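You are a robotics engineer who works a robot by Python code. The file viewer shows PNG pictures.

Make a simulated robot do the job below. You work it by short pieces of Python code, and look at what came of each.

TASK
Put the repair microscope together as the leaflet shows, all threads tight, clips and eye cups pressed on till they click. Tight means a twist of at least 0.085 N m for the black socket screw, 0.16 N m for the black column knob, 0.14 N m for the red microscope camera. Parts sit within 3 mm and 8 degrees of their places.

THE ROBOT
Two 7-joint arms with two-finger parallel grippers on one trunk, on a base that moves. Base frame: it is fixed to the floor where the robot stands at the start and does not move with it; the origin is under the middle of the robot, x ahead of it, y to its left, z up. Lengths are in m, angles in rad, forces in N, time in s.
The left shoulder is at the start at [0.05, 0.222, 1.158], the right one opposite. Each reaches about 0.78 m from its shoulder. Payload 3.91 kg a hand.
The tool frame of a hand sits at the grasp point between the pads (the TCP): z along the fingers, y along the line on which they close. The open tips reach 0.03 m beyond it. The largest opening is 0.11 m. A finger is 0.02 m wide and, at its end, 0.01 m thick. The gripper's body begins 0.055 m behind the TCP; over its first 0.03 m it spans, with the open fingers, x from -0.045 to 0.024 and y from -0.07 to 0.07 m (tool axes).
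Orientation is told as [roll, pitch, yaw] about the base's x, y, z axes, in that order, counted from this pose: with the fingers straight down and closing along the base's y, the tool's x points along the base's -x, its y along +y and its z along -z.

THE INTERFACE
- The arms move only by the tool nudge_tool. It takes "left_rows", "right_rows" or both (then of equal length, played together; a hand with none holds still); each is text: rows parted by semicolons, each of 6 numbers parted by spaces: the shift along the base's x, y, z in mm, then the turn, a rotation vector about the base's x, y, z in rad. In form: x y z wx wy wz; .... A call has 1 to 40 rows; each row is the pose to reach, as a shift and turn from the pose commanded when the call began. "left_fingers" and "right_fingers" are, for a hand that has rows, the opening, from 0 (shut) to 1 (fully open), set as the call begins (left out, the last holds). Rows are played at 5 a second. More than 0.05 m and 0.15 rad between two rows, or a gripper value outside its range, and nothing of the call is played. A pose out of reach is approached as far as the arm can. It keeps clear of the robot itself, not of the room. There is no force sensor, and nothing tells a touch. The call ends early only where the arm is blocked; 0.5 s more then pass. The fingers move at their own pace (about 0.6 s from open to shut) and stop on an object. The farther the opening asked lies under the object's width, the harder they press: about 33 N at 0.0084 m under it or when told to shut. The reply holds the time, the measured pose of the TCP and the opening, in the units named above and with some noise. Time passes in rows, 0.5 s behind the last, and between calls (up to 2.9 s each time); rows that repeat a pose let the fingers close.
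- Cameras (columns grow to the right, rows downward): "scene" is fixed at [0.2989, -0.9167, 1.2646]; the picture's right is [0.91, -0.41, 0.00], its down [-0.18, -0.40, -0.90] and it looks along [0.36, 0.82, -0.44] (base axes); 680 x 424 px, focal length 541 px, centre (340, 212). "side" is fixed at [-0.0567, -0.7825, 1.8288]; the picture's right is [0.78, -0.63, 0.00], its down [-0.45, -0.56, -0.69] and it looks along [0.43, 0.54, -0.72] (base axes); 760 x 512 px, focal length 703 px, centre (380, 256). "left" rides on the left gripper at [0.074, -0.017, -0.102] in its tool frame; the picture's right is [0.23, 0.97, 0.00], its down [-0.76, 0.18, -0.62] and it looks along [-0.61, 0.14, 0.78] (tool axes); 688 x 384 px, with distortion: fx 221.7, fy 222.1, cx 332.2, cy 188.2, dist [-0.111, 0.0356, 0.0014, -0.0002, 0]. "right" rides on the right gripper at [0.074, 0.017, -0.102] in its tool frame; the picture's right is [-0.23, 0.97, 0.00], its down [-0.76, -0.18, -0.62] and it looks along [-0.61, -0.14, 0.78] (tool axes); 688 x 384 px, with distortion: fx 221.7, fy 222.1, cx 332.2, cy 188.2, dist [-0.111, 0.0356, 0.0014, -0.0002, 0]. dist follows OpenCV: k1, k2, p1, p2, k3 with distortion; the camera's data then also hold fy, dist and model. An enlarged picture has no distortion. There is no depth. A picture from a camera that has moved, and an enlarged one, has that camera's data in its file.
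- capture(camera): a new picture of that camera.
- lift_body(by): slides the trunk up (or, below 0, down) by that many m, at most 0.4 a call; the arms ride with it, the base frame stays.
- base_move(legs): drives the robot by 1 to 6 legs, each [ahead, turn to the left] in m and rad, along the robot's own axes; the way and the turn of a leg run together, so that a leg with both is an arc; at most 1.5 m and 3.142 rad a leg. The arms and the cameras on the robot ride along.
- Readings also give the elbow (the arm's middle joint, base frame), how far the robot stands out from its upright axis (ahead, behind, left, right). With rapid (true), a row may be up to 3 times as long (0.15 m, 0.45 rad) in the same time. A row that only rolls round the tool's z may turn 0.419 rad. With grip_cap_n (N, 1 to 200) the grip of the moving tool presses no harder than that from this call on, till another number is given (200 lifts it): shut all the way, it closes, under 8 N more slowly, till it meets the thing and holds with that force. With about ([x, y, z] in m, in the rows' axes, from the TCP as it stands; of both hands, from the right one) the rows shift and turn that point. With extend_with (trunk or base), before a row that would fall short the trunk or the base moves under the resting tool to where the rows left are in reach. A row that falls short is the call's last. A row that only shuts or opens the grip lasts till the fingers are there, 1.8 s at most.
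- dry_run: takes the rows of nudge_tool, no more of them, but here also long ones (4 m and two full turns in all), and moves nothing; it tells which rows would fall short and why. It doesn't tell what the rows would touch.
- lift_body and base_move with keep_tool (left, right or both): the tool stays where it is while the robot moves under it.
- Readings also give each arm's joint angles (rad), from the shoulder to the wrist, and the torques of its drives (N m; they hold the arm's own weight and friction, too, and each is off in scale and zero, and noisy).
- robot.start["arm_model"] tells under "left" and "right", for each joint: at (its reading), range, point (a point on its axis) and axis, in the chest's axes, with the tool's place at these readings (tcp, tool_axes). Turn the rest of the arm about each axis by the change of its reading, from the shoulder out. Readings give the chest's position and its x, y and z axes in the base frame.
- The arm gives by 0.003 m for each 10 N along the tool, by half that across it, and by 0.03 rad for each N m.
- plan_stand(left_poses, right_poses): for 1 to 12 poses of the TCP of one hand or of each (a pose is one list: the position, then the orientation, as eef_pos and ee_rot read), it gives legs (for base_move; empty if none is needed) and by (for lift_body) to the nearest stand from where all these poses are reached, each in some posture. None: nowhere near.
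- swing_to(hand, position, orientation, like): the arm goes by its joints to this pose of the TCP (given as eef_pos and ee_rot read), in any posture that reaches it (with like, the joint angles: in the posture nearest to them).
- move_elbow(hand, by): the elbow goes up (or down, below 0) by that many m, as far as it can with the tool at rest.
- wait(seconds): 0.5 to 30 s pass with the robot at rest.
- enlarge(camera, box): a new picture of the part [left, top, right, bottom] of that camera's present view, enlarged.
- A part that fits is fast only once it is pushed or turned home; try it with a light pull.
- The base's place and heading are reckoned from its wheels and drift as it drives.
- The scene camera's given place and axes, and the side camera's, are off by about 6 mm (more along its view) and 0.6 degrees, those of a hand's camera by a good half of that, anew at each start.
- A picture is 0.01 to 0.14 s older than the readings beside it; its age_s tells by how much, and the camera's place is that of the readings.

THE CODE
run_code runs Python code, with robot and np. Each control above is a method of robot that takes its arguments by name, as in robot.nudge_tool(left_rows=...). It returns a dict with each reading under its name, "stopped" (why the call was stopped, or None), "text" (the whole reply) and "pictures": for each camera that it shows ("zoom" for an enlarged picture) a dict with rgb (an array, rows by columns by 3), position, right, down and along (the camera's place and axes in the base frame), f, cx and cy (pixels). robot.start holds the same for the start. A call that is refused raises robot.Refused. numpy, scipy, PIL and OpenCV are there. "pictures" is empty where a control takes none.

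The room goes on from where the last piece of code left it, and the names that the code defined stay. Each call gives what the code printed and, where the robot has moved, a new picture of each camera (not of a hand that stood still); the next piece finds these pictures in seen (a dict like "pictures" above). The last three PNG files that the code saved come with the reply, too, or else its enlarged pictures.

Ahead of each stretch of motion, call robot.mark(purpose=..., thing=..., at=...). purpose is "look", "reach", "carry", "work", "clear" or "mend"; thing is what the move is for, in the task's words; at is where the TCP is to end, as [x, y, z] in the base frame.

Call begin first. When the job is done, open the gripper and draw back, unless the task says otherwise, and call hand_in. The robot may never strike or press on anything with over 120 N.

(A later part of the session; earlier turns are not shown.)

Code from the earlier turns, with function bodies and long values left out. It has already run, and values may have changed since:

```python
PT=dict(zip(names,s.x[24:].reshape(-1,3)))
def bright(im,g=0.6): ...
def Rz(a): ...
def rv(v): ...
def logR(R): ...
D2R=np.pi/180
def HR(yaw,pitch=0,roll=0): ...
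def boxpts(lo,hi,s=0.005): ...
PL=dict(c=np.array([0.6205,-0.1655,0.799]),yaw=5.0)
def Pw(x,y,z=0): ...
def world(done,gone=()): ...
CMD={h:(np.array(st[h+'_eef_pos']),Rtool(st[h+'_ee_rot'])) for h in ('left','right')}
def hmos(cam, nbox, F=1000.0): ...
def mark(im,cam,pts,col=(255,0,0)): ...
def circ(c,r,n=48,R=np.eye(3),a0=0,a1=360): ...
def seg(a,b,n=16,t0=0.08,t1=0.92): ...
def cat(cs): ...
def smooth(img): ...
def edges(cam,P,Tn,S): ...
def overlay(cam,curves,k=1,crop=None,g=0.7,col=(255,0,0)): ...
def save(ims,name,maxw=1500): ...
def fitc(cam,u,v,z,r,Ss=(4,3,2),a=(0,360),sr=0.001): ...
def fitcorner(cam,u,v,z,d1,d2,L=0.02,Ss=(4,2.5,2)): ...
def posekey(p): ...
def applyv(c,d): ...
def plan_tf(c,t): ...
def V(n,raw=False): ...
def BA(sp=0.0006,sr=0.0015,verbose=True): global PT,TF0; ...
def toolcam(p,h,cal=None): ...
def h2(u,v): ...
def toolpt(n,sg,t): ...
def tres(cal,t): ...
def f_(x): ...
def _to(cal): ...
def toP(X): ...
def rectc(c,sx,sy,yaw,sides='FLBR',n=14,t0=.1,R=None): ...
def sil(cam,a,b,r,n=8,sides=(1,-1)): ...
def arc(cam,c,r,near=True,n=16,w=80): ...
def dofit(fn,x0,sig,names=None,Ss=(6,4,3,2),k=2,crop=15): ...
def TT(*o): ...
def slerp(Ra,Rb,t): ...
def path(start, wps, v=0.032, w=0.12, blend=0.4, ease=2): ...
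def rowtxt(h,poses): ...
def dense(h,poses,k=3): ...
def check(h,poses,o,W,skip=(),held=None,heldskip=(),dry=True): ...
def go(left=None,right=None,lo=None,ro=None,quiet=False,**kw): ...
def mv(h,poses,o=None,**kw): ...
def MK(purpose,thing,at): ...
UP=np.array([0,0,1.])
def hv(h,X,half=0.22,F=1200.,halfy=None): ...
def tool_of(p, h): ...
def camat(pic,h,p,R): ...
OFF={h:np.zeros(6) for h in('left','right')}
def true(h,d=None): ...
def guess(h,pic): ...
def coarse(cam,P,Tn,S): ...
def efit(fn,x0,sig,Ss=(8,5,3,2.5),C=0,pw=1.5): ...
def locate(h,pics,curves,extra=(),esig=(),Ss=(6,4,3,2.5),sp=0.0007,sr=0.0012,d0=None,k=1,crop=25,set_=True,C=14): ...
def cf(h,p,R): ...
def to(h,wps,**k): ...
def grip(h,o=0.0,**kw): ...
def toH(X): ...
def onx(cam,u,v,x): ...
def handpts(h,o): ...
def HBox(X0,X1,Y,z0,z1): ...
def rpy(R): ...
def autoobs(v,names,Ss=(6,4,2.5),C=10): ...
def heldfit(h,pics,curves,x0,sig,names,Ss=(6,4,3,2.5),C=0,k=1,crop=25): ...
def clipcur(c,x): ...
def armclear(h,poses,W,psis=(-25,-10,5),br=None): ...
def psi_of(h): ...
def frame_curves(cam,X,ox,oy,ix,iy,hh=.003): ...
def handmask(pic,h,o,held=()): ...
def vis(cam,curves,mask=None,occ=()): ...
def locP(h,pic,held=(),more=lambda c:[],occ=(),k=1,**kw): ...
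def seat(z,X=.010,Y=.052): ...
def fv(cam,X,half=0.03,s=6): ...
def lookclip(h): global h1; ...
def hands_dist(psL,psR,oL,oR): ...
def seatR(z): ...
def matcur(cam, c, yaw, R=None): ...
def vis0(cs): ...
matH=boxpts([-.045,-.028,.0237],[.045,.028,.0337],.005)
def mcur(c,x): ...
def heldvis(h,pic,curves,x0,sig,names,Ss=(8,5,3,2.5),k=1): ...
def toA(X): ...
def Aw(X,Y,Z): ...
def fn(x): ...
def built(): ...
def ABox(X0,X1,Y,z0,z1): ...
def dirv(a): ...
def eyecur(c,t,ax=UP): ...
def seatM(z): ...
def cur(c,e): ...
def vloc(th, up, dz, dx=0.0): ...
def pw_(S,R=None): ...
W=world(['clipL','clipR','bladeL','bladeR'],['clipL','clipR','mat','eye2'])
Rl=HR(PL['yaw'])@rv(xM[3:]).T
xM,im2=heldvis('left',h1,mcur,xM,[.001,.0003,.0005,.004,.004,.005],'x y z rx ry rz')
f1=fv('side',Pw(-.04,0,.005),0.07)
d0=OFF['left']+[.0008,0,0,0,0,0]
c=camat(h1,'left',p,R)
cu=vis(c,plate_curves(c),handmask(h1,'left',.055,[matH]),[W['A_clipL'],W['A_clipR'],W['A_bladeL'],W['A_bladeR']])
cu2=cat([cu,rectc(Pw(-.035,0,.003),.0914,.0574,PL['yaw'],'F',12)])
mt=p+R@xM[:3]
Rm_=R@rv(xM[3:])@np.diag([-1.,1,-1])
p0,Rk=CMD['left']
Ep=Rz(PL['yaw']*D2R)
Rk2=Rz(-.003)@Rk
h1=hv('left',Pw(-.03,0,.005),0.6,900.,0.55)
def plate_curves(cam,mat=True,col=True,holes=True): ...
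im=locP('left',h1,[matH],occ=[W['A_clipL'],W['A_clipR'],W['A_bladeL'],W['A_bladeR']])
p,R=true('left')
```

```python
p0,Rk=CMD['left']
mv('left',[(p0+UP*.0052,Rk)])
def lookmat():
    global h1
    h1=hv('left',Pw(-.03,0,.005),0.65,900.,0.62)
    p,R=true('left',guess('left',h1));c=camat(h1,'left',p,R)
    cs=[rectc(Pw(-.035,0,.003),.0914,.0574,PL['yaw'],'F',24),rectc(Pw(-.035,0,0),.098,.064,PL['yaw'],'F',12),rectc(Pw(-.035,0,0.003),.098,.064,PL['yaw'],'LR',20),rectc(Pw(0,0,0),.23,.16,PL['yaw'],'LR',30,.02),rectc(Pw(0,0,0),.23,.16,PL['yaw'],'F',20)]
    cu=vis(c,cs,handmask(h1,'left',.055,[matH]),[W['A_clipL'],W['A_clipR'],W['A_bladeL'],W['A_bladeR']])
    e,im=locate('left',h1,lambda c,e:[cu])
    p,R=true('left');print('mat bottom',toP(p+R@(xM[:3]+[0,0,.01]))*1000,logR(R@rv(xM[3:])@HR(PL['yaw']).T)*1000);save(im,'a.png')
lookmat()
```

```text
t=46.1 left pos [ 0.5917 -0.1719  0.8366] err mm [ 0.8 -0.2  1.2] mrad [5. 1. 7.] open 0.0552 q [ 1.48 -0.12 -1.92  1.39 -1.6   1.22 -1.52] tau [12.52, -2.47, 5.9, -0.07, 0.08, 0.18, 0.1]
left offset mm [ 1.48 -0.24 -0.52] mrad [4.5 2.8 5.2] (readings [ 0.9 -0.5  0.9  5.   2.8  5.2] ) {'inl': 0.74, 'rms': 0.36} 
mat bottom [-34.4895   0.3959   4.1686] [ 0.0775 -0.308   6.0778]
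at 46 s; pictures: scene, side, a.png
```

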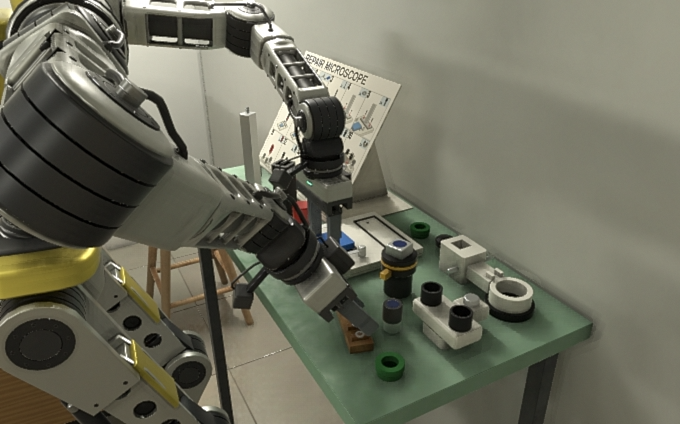

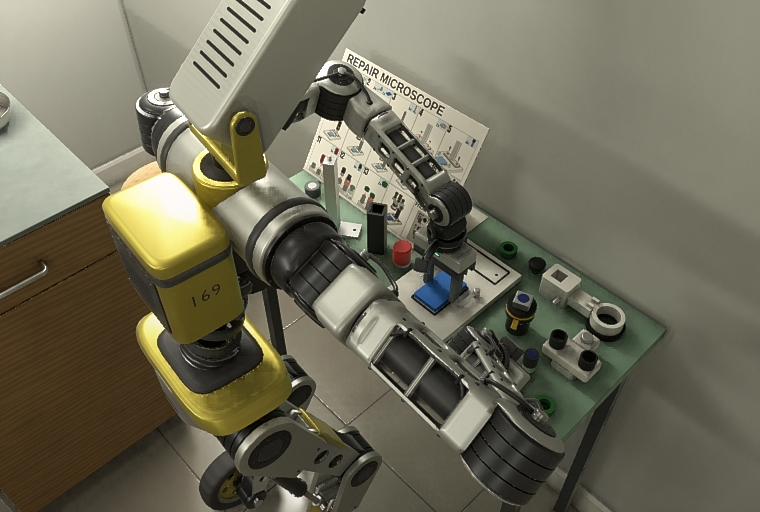

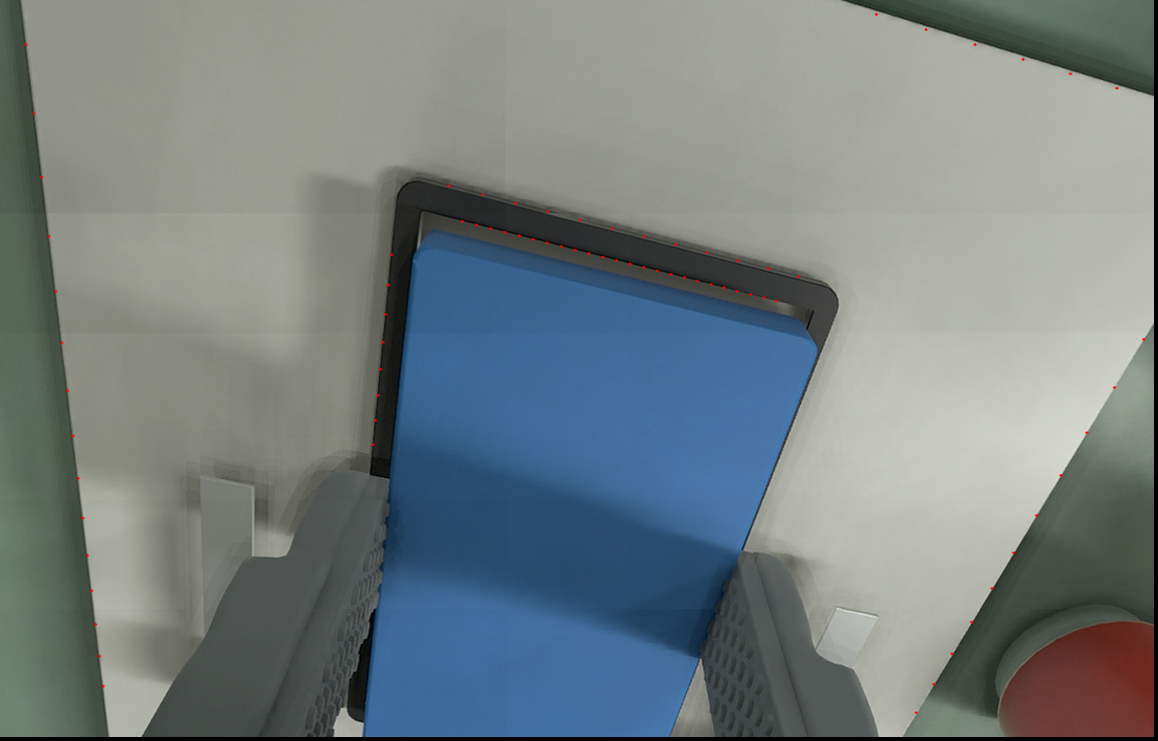

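```python
def fitplate(fs,occ=(),mat=False,col=True,holes=True,more=lambda c:[]):
    keep=dict(PL);sel=[vis(f,plate_curves(f,mat,col,holes)+more(f),None,occ) for f in fs]
    def fn(x):
        R=Rz(x[2]);return [(f,((P-keep['c'])@R.T+keep['c']+[x[0],x[1],0],Tn@R.T)) for f,(P,Tn) in zip(fs,sel)]
    x,i=efit(fn,[0,0,0],[.002,.002,.01],(8,5,3,2),0);print('plate shift mm',np.round(x*1000,2),i)
    return x,[overlay(c,[cu],1,20) for c,cu in fn(x)]
f1=fv('side',Pw(0,0,0),0.15);f2=fv('scene',Pw(0.02,0,0),0.13)
x,im=fitplate([f1,f2],[W['zoom']]);save(im,'a.png')
def fn(x):
    return [(f,cat([matcur(f,Pw(x[0],x[1],x[2]),PL['yaw']+x[3])[k] for k in ks])) for f,ks in((f1,(0,2,3)),(f2,(1,3)))]
x,im=dofit(fn,[-.035,0,.0145,0],[.001,.001,.001,.3],'X Y ztop dyaw',k=2);save(im,'b.png')
```

```text
plate shift mm [ 0.11  0.08 -0.42] {'inl': 0.75, 'rms': 0.28}
{'inl': 0.75, 'rms': 0.43} X=-0.0354 Y=-0.0006 ztop=0.0150 dyaw=0.1314
at 46 s; pictures: a.png, b.png
```

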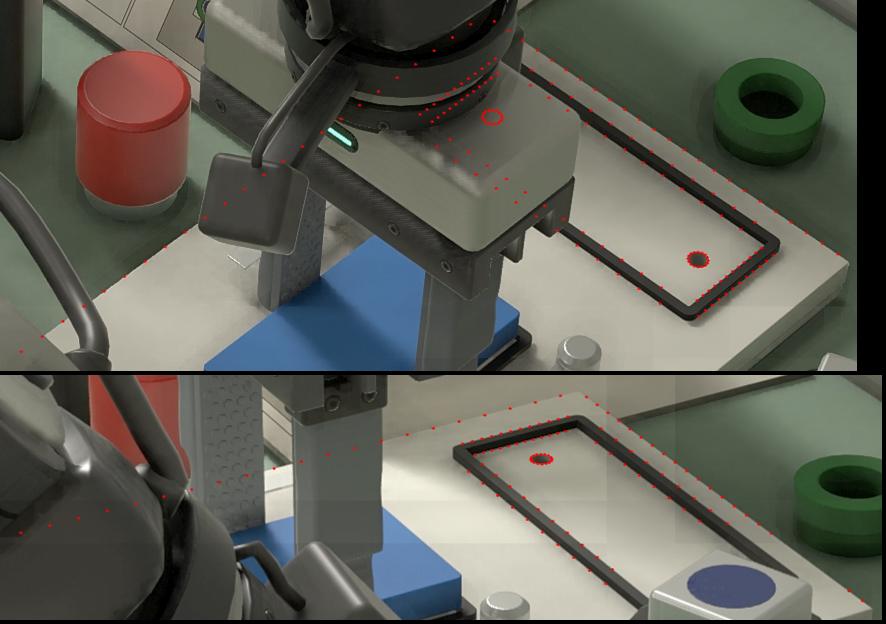

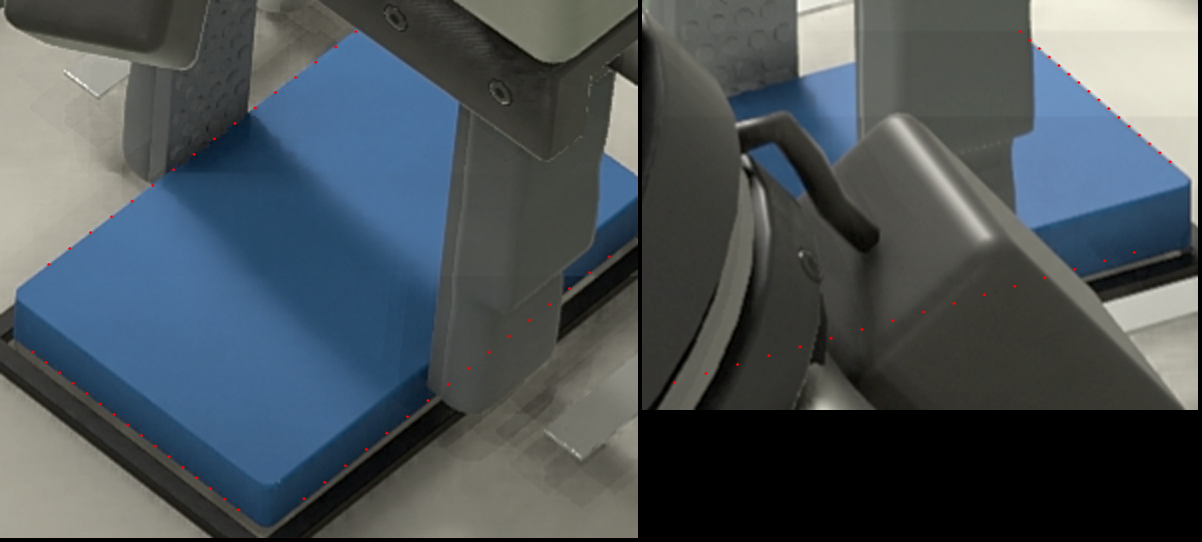

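```python
p0,Rk=CMD['left'];Rk2=Rz(-.003)@Rk
MK('carry','blue mat',seatM(0)[0])
mv('left',[(p0+Ep@[-.0002,0,-z],Rk2) for z in(.0015,.003,.005)])
lookmat()
```

```text
t=46.9 left pos [ 0.5918 -0.1727  0.8332] err mm [ 1.1 -1.   2.8] mrad [4. 3. 2.] open 0.0552 q [ 1.47 -0.12 -1.92  1.39 -1.61  1.22 -1.52] tau [11.41, -1.87, 4.75, -0.68, -0.37, -0.12, 0.06]
left offset mm [ 1.15 -0.16  2.22] mrad [5.3 3.2 0.7] (readings [ 0.  -0.4  2.6  5.   3.2  0.4] ) {'inl': 0.67, 'rms': 0.24} 
mat bottom [-35.022    0.5491   1.9143] [ 0.875   0.1382 -1.4557]
at 47 s; pictures: scene, side, a.png
```

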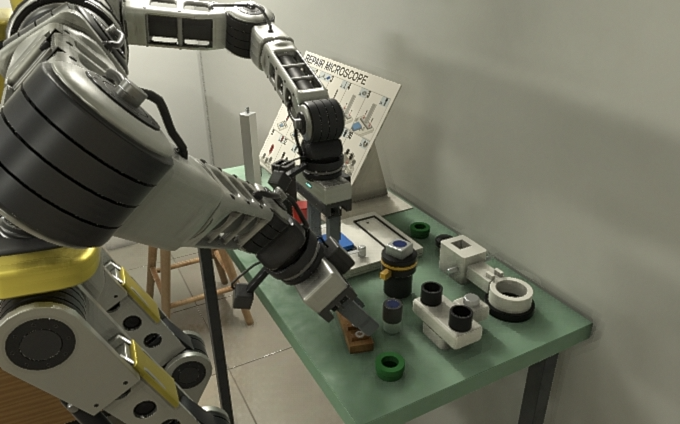

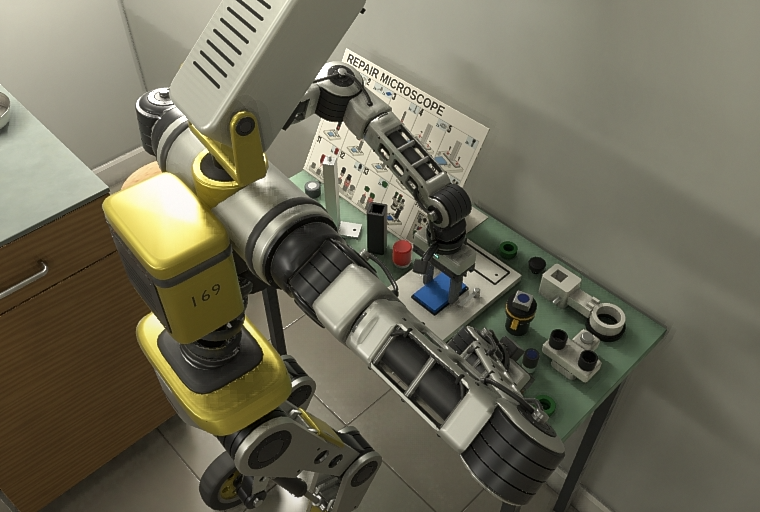

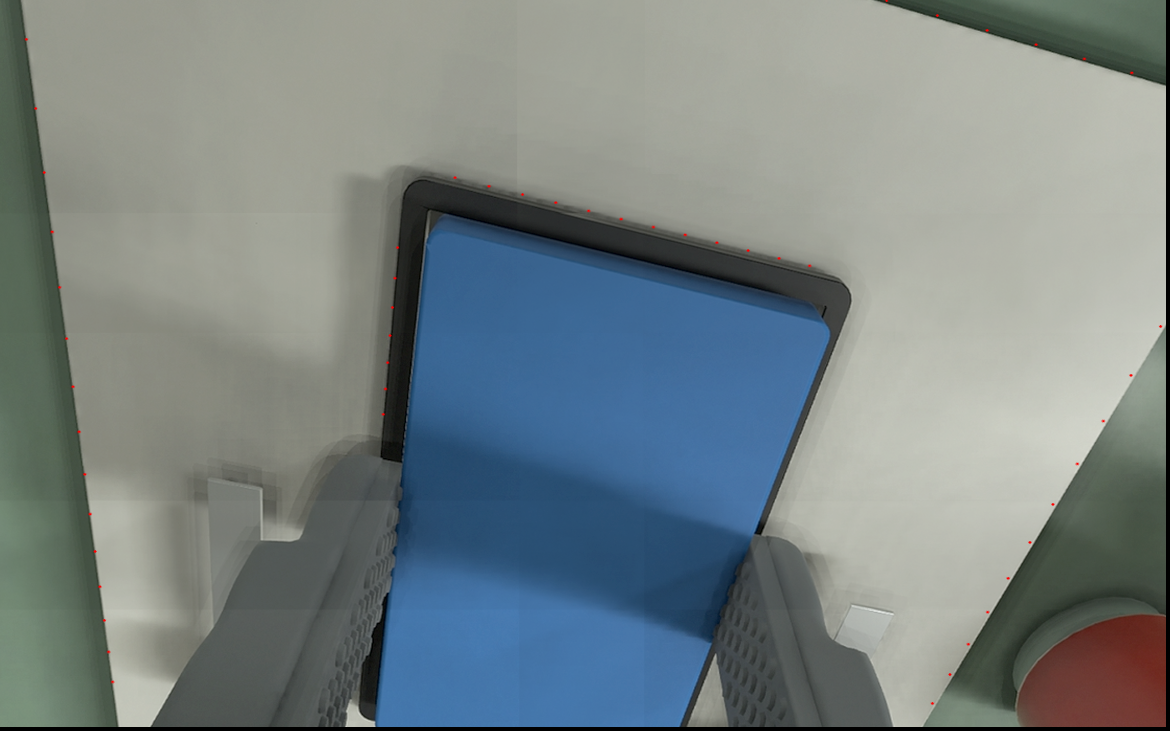

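```python
p,R=true('left');c=camat(h1,'left',p,R)
cs=[rectc(Pw(-.035,0,0),.098,.064,PL['yaw'],'F',12),rectc(Pw(-.035,0,0.003),.098,.064,PL['yaw'],'LR',20),rectc(Pw(0,0,0),.23,.16,PL['yaw'],'LR',30,.02),rectc(Pw(0,0,0),.23,.16,PL['yaw'],'F',20)]
cu=vis(c,cs,handmask(h1,'left',.055,[matH]),[W['A_clipL'],W['A_clipR'],W['A_bladeL'],W['A_bladeR']])
e,im=locate('left',h1,lambda c,e:[cu],Ss=(14,9,5,3),C=0,sp=.0015)
p,R=true('left');print('mat bottom',toP(p+R@(xM[:3]+[0,0,.01]))*1000)
f1=fv('side',Pw(-.04,0,.005),0.07);f2=fv('scene',Pw(0,-.02,.005),0.03)
save(im,'a.png');save([overlay(f1,matcur(f1,Pw(-.035,0,.010),PL['yaw']),2,30),overlay(f2,matcur(f2,Pw(-.035,0,.010),PL['yaw']),3)],'b.png')
```

```text
left offset mm [ 0.23 -0.45  1.58] mrad [4.5 3.2 0.2] (readings [ 0.  -0.4  2.6  5.   3.2  0.4] ) {'inl': 0.9, 'rms': 0.3} 
mat bottom [-35.9723   0.3111   1.2727]
at 47 s; pictures: a.png, b.png
```

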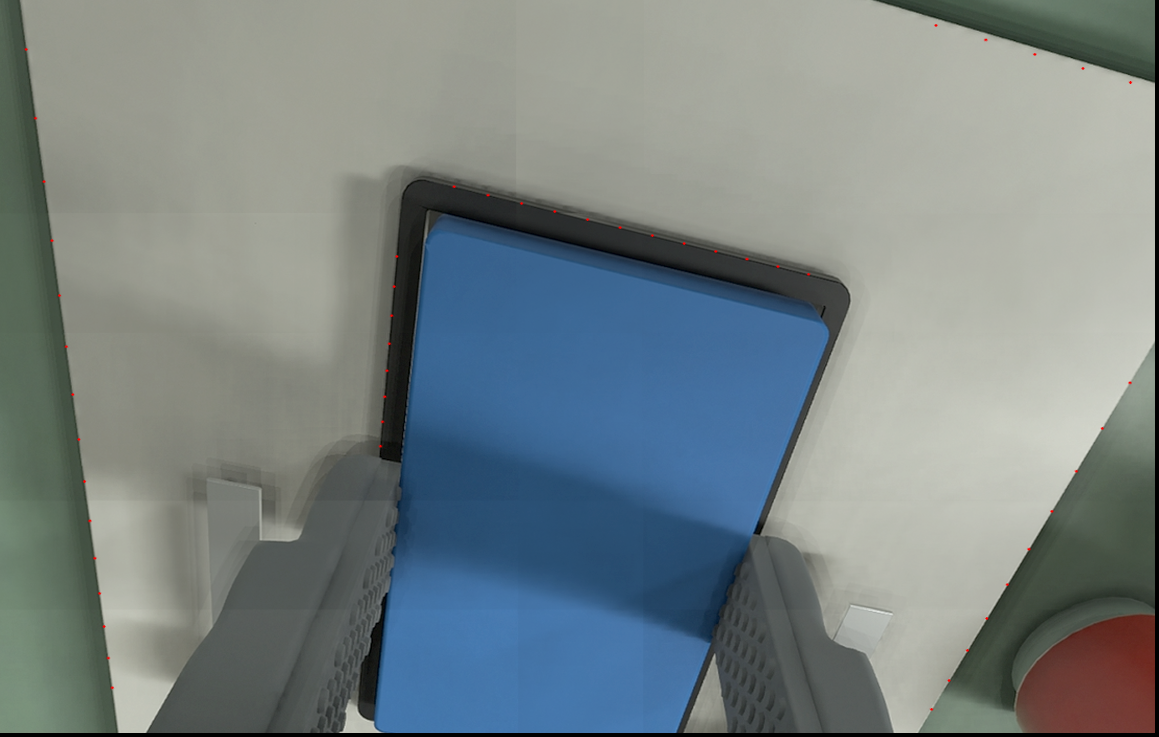

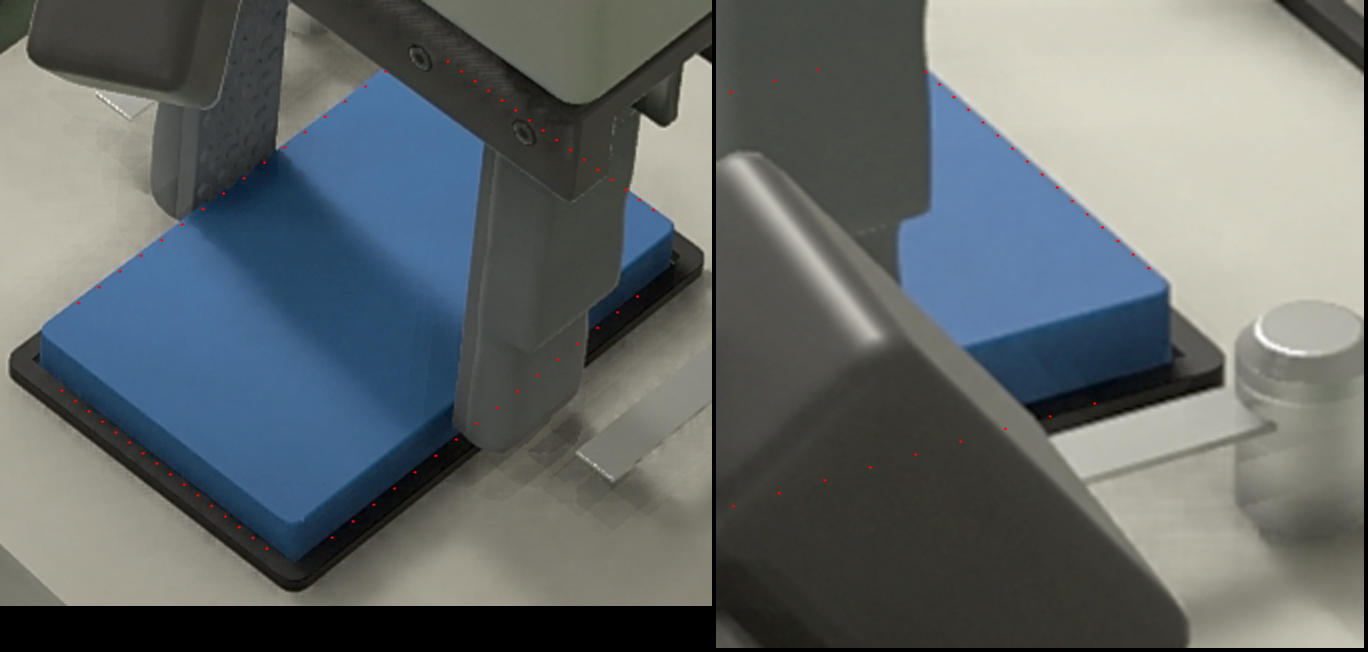

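```python
OFF['left']=np.array([.0007,-.0004,0,.003,.002,0])
W=world(['clipL','clipR','bladeL','bladeR','mat'],['clipL','clipR','mat','eye2'])
cc_=(PT['hA']+PT['hB'])/2;d=PT['hA']-PT['hB'];cyaw=np.arctan2(d[1],d[0])/D2R-90;Rcol=HR(cyaw);pcol=np.array([cc_[0],cc_[1],.952]);print(pcol,cyaw)
p0=CMD['left'][0]+OFF['left'][:3];hold=(CMD['left'][0]+UP*.001,CMD['left'][1])
psL=[hold,hold]+to('left',[(p0+UP*.07,Rl),(np.array([.565,-.02,1.04]),HR(22)),(np.array([cc_[0]+.003,cc_[1]-.02,1.04]),HR(36)),(pcol+UP*.03,Rcol)],v=.034)
check('left',psL,.062,W);armclear('left',psL,W,(10,25))
MK('reach','column',pcol)
r=go(left=psL,lo=.062);print(r['left_elbow'],psi_of('left'))
f1=fv('side',Pw(-.04,0,.005),0.07);f2=fv('scene',Pw(-.02,0,.005),0.06)
def fn(x):
    return [(f,cat([matcur(f,Pw(x[0],x[1],x[2]),PL['yaw']+x[3])[k] for k in (1,2)]+[rectc(Pw(x[0],x[1],x[2]-.0003),.0895,.0555,PL['yaw']+x[3],'FR')])) for f in(f1,f2)]
x,im=dofit(fn,[-.035,0,.0105,0],[.001,.001,.001,.3],'X Y ztop dyaw',k=2);save(im,'b.png')
h1=hv('left',[cc_[0],cc_[1],.85],0.55,1000.,0.5);save(bright(h1['rgb']),'a.png')
```

```text
[0.5464 0.1122 0.952 ] 38.69038682059025
left 18 rows; hand clearance (np.float64(2.3), 'tip', 'A_mat') at row 0.3; every row is in reach
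arm {10: ((18, 'column', 0), (0.23, 4, 16)), 25: ((61, 'column', 0), (0.23, 4, 16))}
t=50.9 left pos [0.5465 0.1123 0.9826] err mm [ 0.8 -0.3  0.6] mrad [1. 2. 3.] open 0.062 q [ 1.82  0.96 -1.8   2.28 -1.47  1.46 -1.17] tau [8.9, -2.97, 5.09, -0.41, 0.04, 0.01, 0.12]
[0.4499, 0.3832, 1.2028] 8
{'inl': 0.63, 'rms': 0.21} X=-0.0350 Y=0.0003 ztop=0.0105 dyaw=-0.0827
at 51 s; pictures: scene, left, side, b.png, a.png
```

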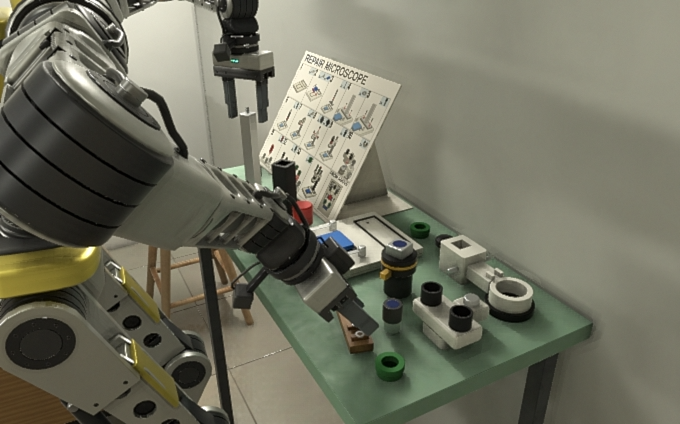

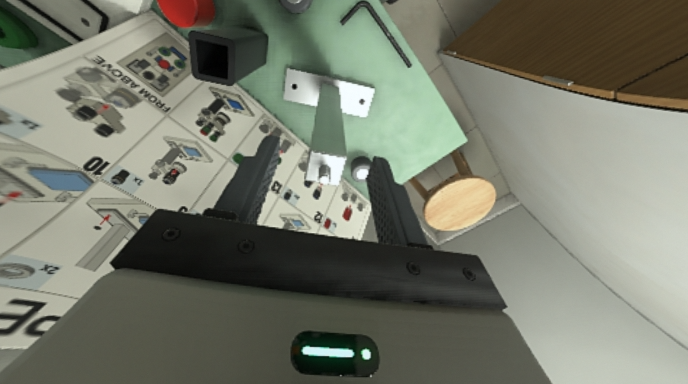

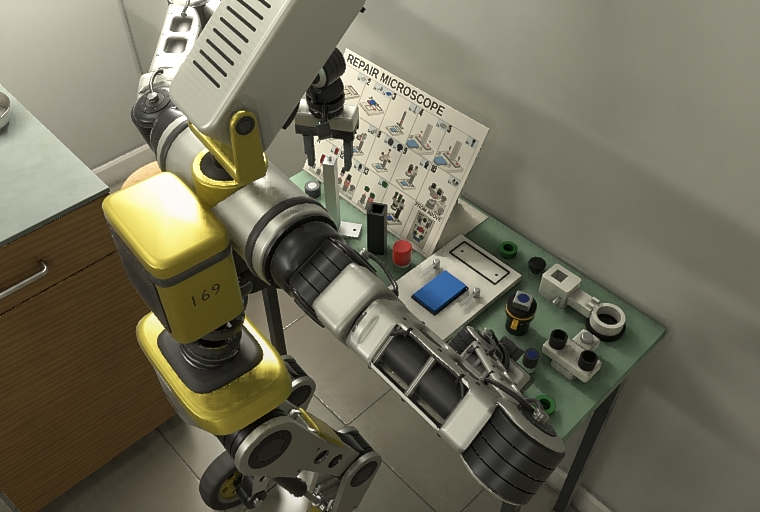

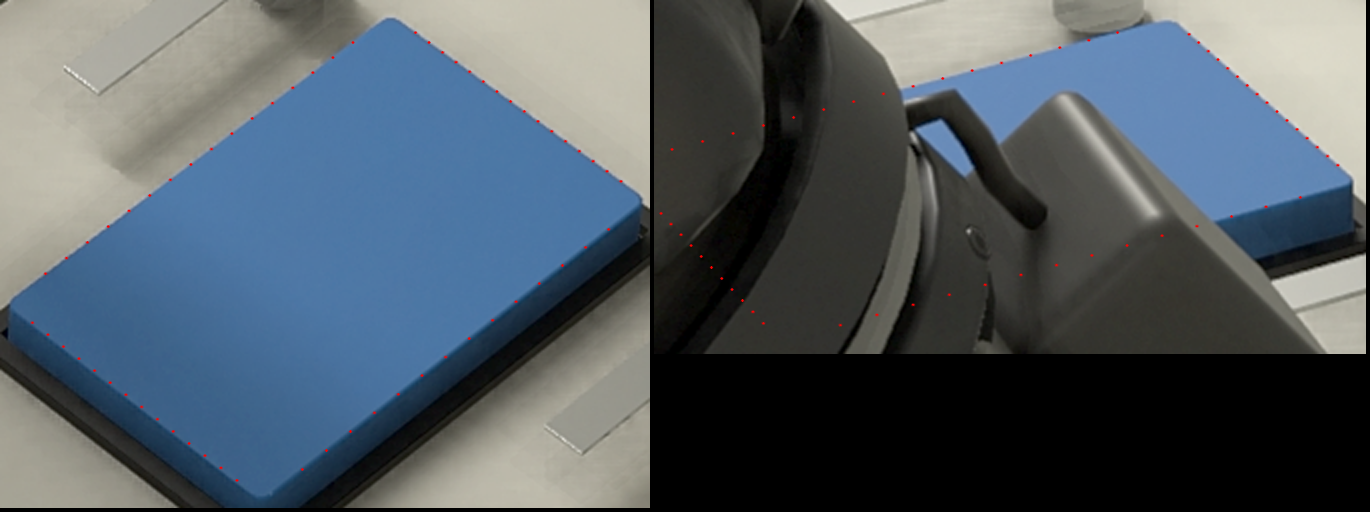

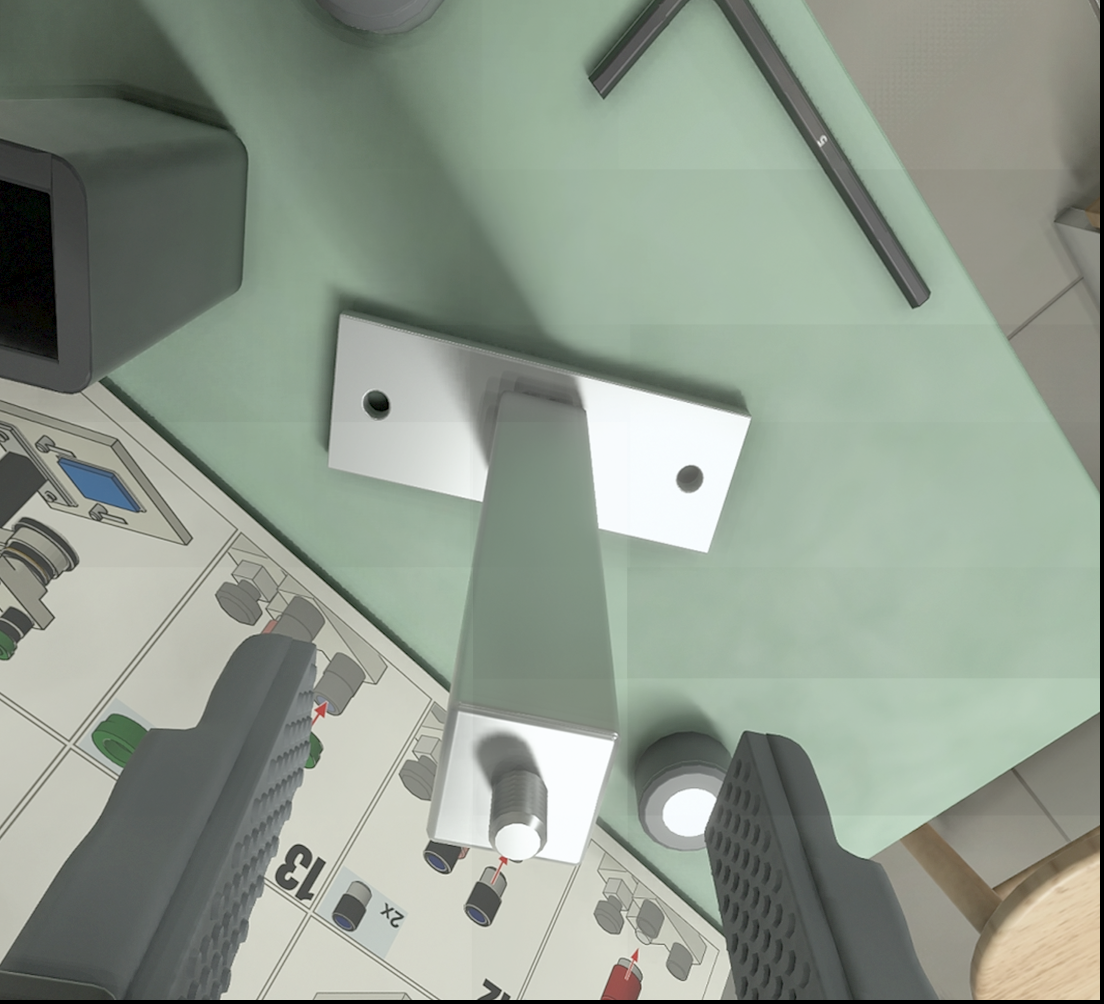

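```python
def colcur(c,o,R,top=True,e=(.1875,.024)):
    # o: middle of the foot's top face; R: column axes (x across the foot, y along it, z up)
    cs=[circ(o+R@[0,s_*.045,0],.0034,20,R) for s_ in(1,-1)]+[rectc(o-R[:,2]*.0002,.0398,.1138,0,'LBR',14,R=R)]
    if top: cs+=[circ(o+R@[0,0,.1905],.003,16,R),rectc(o+R@[0,0,e[0]-.008-.0003],e[1]-.0004,e[1]-.0004,0,'LR',8,.15,R=R)]
    return cs
Rcw=Rz(cyaw*D2R)
e,im=locate('left',h1,lambda c,e:colcur(c,cc_,Rcw,True,e)+[circ(PT['kB'],.01,12,a0=200,a1=360)],[.1865,.024],[.001,.001]);save(im,'a.png');COLE=e
mv('left',to('left',[(pcol,Rcol)],v=.015),.036);grip('left')
h1=hv('left',[cc_[0],cc_[1],.87],0.35,1200.,0.5)
Rf=np.diag([-1.,1,-1])
xC,im=heldvis('left',h1,lambda c,x:colcur(c,x[:3],rv(x[3:])@Rf,False),[0,0,.165,0,0,0],[.001,.001,.0005,.002,.002,.005],'x y z rx ry rz');save(im+[bright(h1['rgb'])],'b.png')
```

```text
left offset mm [ 0.33 -0.26  0.22] mrad [-0.   3.1  0.7] (readings [ 0.2 -0.8  0.7  0.7  3.3  1.2] ) {'inl': 0.63, 'rms': 0.46} [0.1852 0.0237]
t=52.3 left pos [0.546  0.1125 0.9516] err mm [-0.1  0.  -0.2] mrad [-1.  5.  3.] open 0.0358 q [ 1.78  0.95 -1.87  2.28 -1.56  1.4  -1.16] tau [9.36, -1.39, 5.26, 0.13, 0.07, 0.13, -0.01]
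t=52.9 left pos [0.5457 0.1128 0.9518] err mm [-0.4  0.3  0. ] mrad [-1.  2.  3.] open 0.0239 q [ 1.78  0.95 -1.87  2.28 -1.56  1.4  -1.16] tau [9.16, -2.79, 5.31, -0.29, 0.19, 0.22, 0.09]
{'inl': 0.66, 'rms': 0.29} x=0.0001 y=0.0000 z=0.1651 rx=-0.0000 ry=-0.0001 rz=-0.0012
at 53 s; pictures: scene, left, side, a.png, b.png
```

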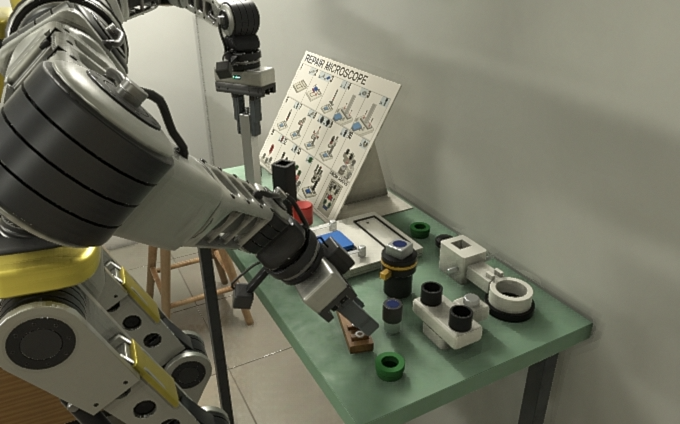

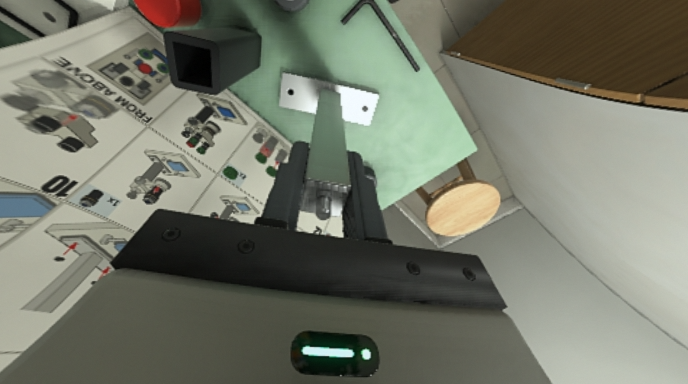

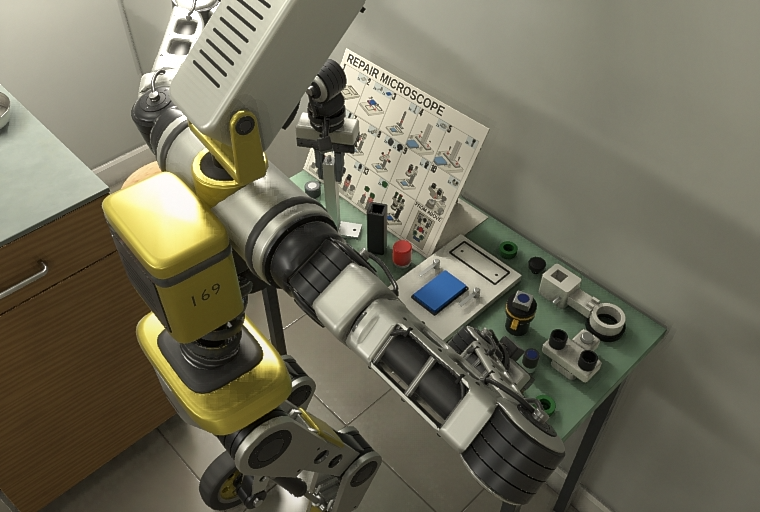

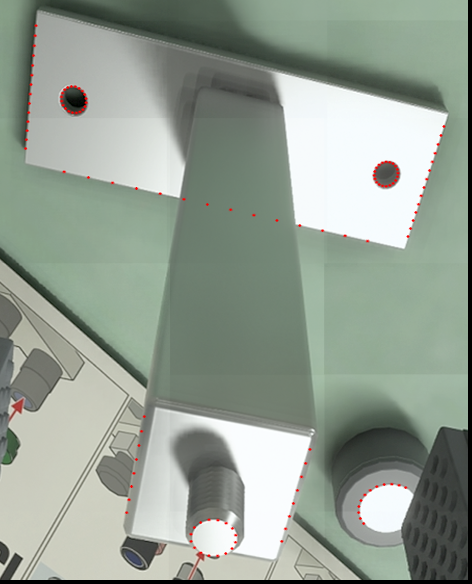

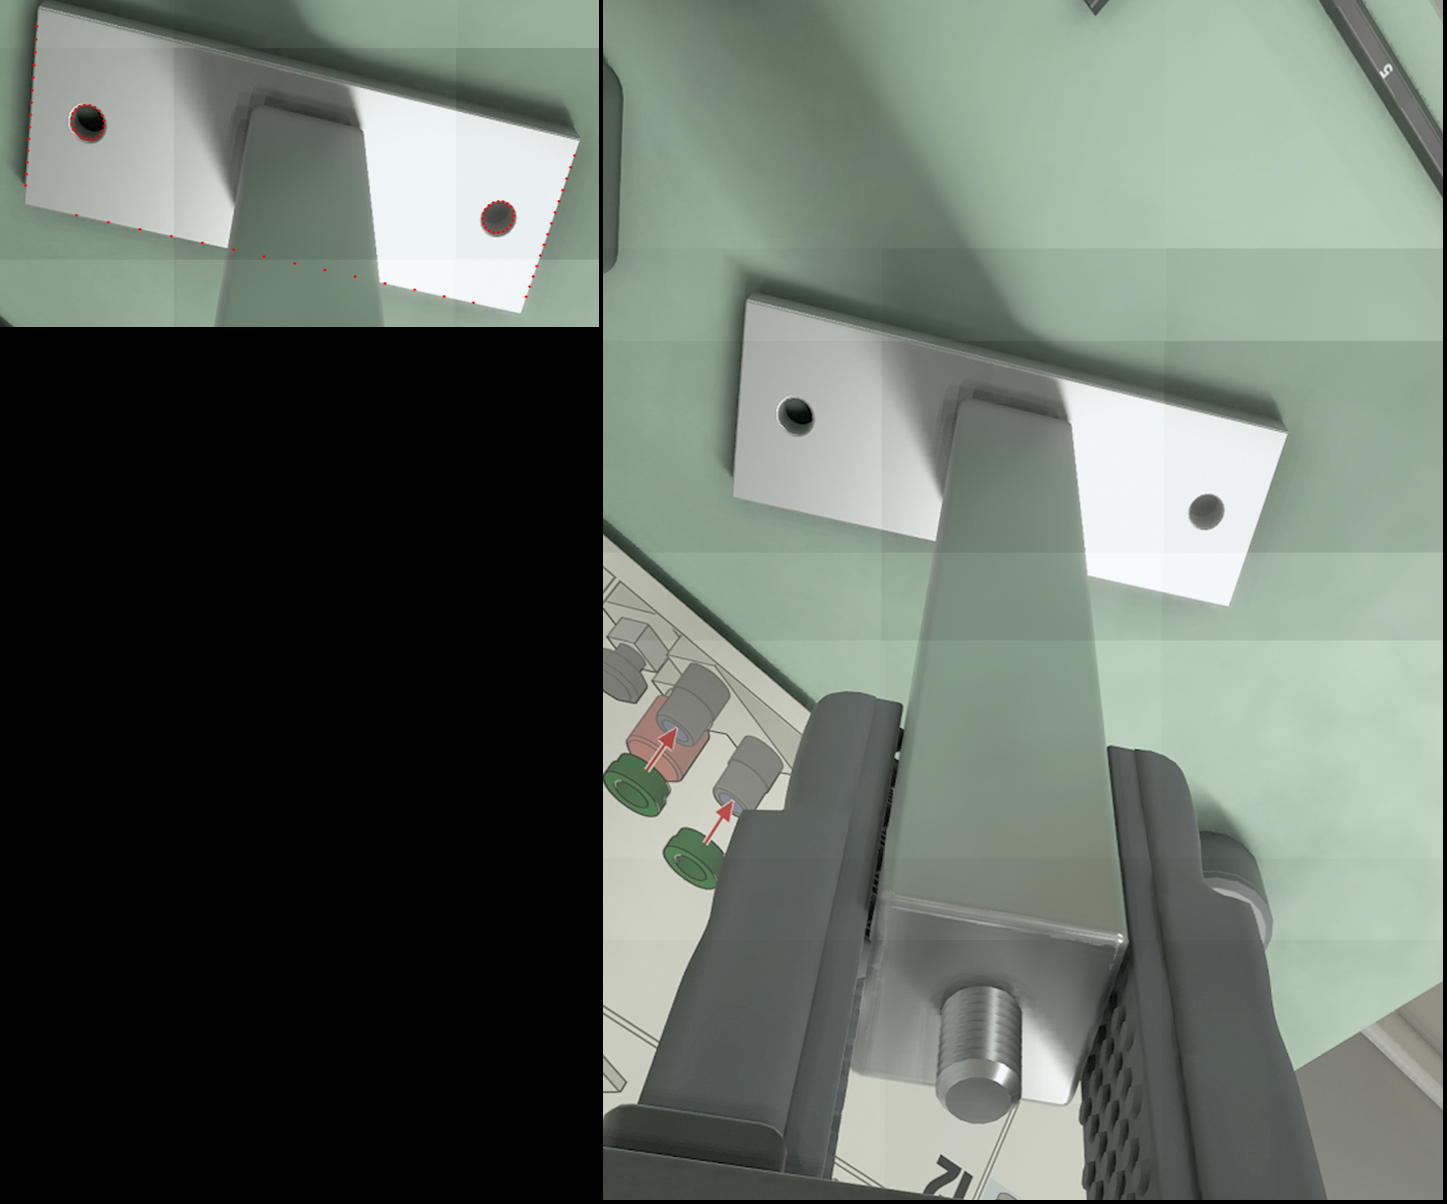

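```python
W=world(['clipL','clipR','bladeL','bladeR','mat'],['clipL','clipR','mat','eye2','column','foot'])
colH=np.vstack([boxpts([-.02,-.057,.165],[.02,.057,.173],.006),boxpts([-.012,-.012,-.012],[.012,.012,.165],.008)])
Rl=HR(PL['yaw'])@rv(xC[3:]).T
def seatC(z): return (Pw(.08,0,z+.008)-Rl@xC[:3],Rl)
psL=to('left',[(pcol+[-.003,0,.135],Rcol),(np.array([.60,-.04,1.09]),HR(18)),(seatC(.07)[0]+[-.012,-.004,0],Rl),(seatC(.03)[0],Rl),seatC(.006)],v=.028)
check('left',psL,.024,W,held=colH,heldskip=['table','plate']);armclear('left',psL,W,(0,20))
MK('carry','column',seatC(0)[0])
r=go(left=psL);print(r['left_elbow'],psi_of('left'))
def lookcol():
    global h1,xC
    h1=hv('left',Pw(.03,0,.005),0.42,1300.,0.36)
    xC,im2=heldvis('left',h1,lambda c,x:colcur(c,x[:3],rv(x[3:])@Rf,False),xC,[.001,.001,.0003,.002,.002,.005],'x y z rx ry rz')
    im=locP('left',h1,[colH[colH[:,2]>=.165],colH[np.abs(colH[:,1])<=.0121]],occ=[W[k] for k in('A_clipL','A_clipR','A_bladeL','A_bladeR','A_mat')],mat=False,holes=False,
       more=lambda c:[rectc(Pw(-.035,0,.003),.098,.064,PL['yaw'],'LR'),circ(Pw(.01,.052,.0181),.005,16),circ(Pw(.01,-.052,.0181),.005,16)])
    p,R=true('left');print('foot bottom',toP(p+R@(xC[:3]+[0,0,.008]))*1000,logR(R@rv(xC[3:])@HR(PL['yaw']).T)*1000);save(im+im2,'a.png')
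    fs=[fv('side',Pw(.08,0,.005),0.07),fv('scene',Pw(.08,0,.005),0.06)]
    def fn(x):
        R=Rz(PL['yaw']*D2R+x[3]);o=Pw(*x[:3])+UP*.008
        return [(f,cat([circ(o+R@[0,s_*.045,0],.0034,20) for s_ in(1,-1)]+[rectc(o-UP*.0002,.0398,.1138,0,'L',14,R=R),rectc(o-UP*.0002,.0398,.1138,0,'FR',14,R=R)])) for f in fs]
    x0=toP(p+R@(xC[:3]+[0,0,.008]));x,im=dofit(fn,[*x0,0],[.001,.001,.0003,.005],'X Y z dyaw',k=2);save(im,'b.png')
lookcol()
```

```text
left 21 rows; hand clearance (np.float64(57.4), 'body', 'leaf') at row 21.0; held (np.float64(4.3), 'leaf', 16.7); every row is in reach
arm {0: ((94, 'wall', 19), (0.23, 4, 0)), 20: ((94, 'wall', 19), (0.23, 2, 17))}
t=57.7 left pos [ 0.7058 -0.1645  0.9762] err mm [ 0.7 -2.2  0.5] mrad [1. 1. 5.] open 0.024 q [ 1.7  -0.16 -1.75  0.97 -1.36  1.48 -1.95] tau [16.8, 1.6, 6.35, -1.3, 0.06, 0.06, 0.1]
[0.5574, 0.0845, 1.1891] 13
{'inl': 0.64, 'rms': 0.56} x=-0.0001 y=0.0000 z=0.1647 rx=-0.0002 ry=-0.0002 rz=-0.0010
left offset mm [ 0.95 -0.57  0.07] mrad [2.2 1.5 3.7] (readings [ 0.6 -1.1  0.3  1.9  1.7  3.4] ) {'inl': 0.8, 'rms': 0.45} 
foot bottom [81.0789  0.001   6.2188] [ 2.4723 -1.6243  2.8466]
{'inl': 0.92, 'rms': 0.47} X=0.0807 Y=-0.0000 z=0.0062 dyaw=0.0010
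at 58 s; pictures: scene, left, side, a.png, b.png
```

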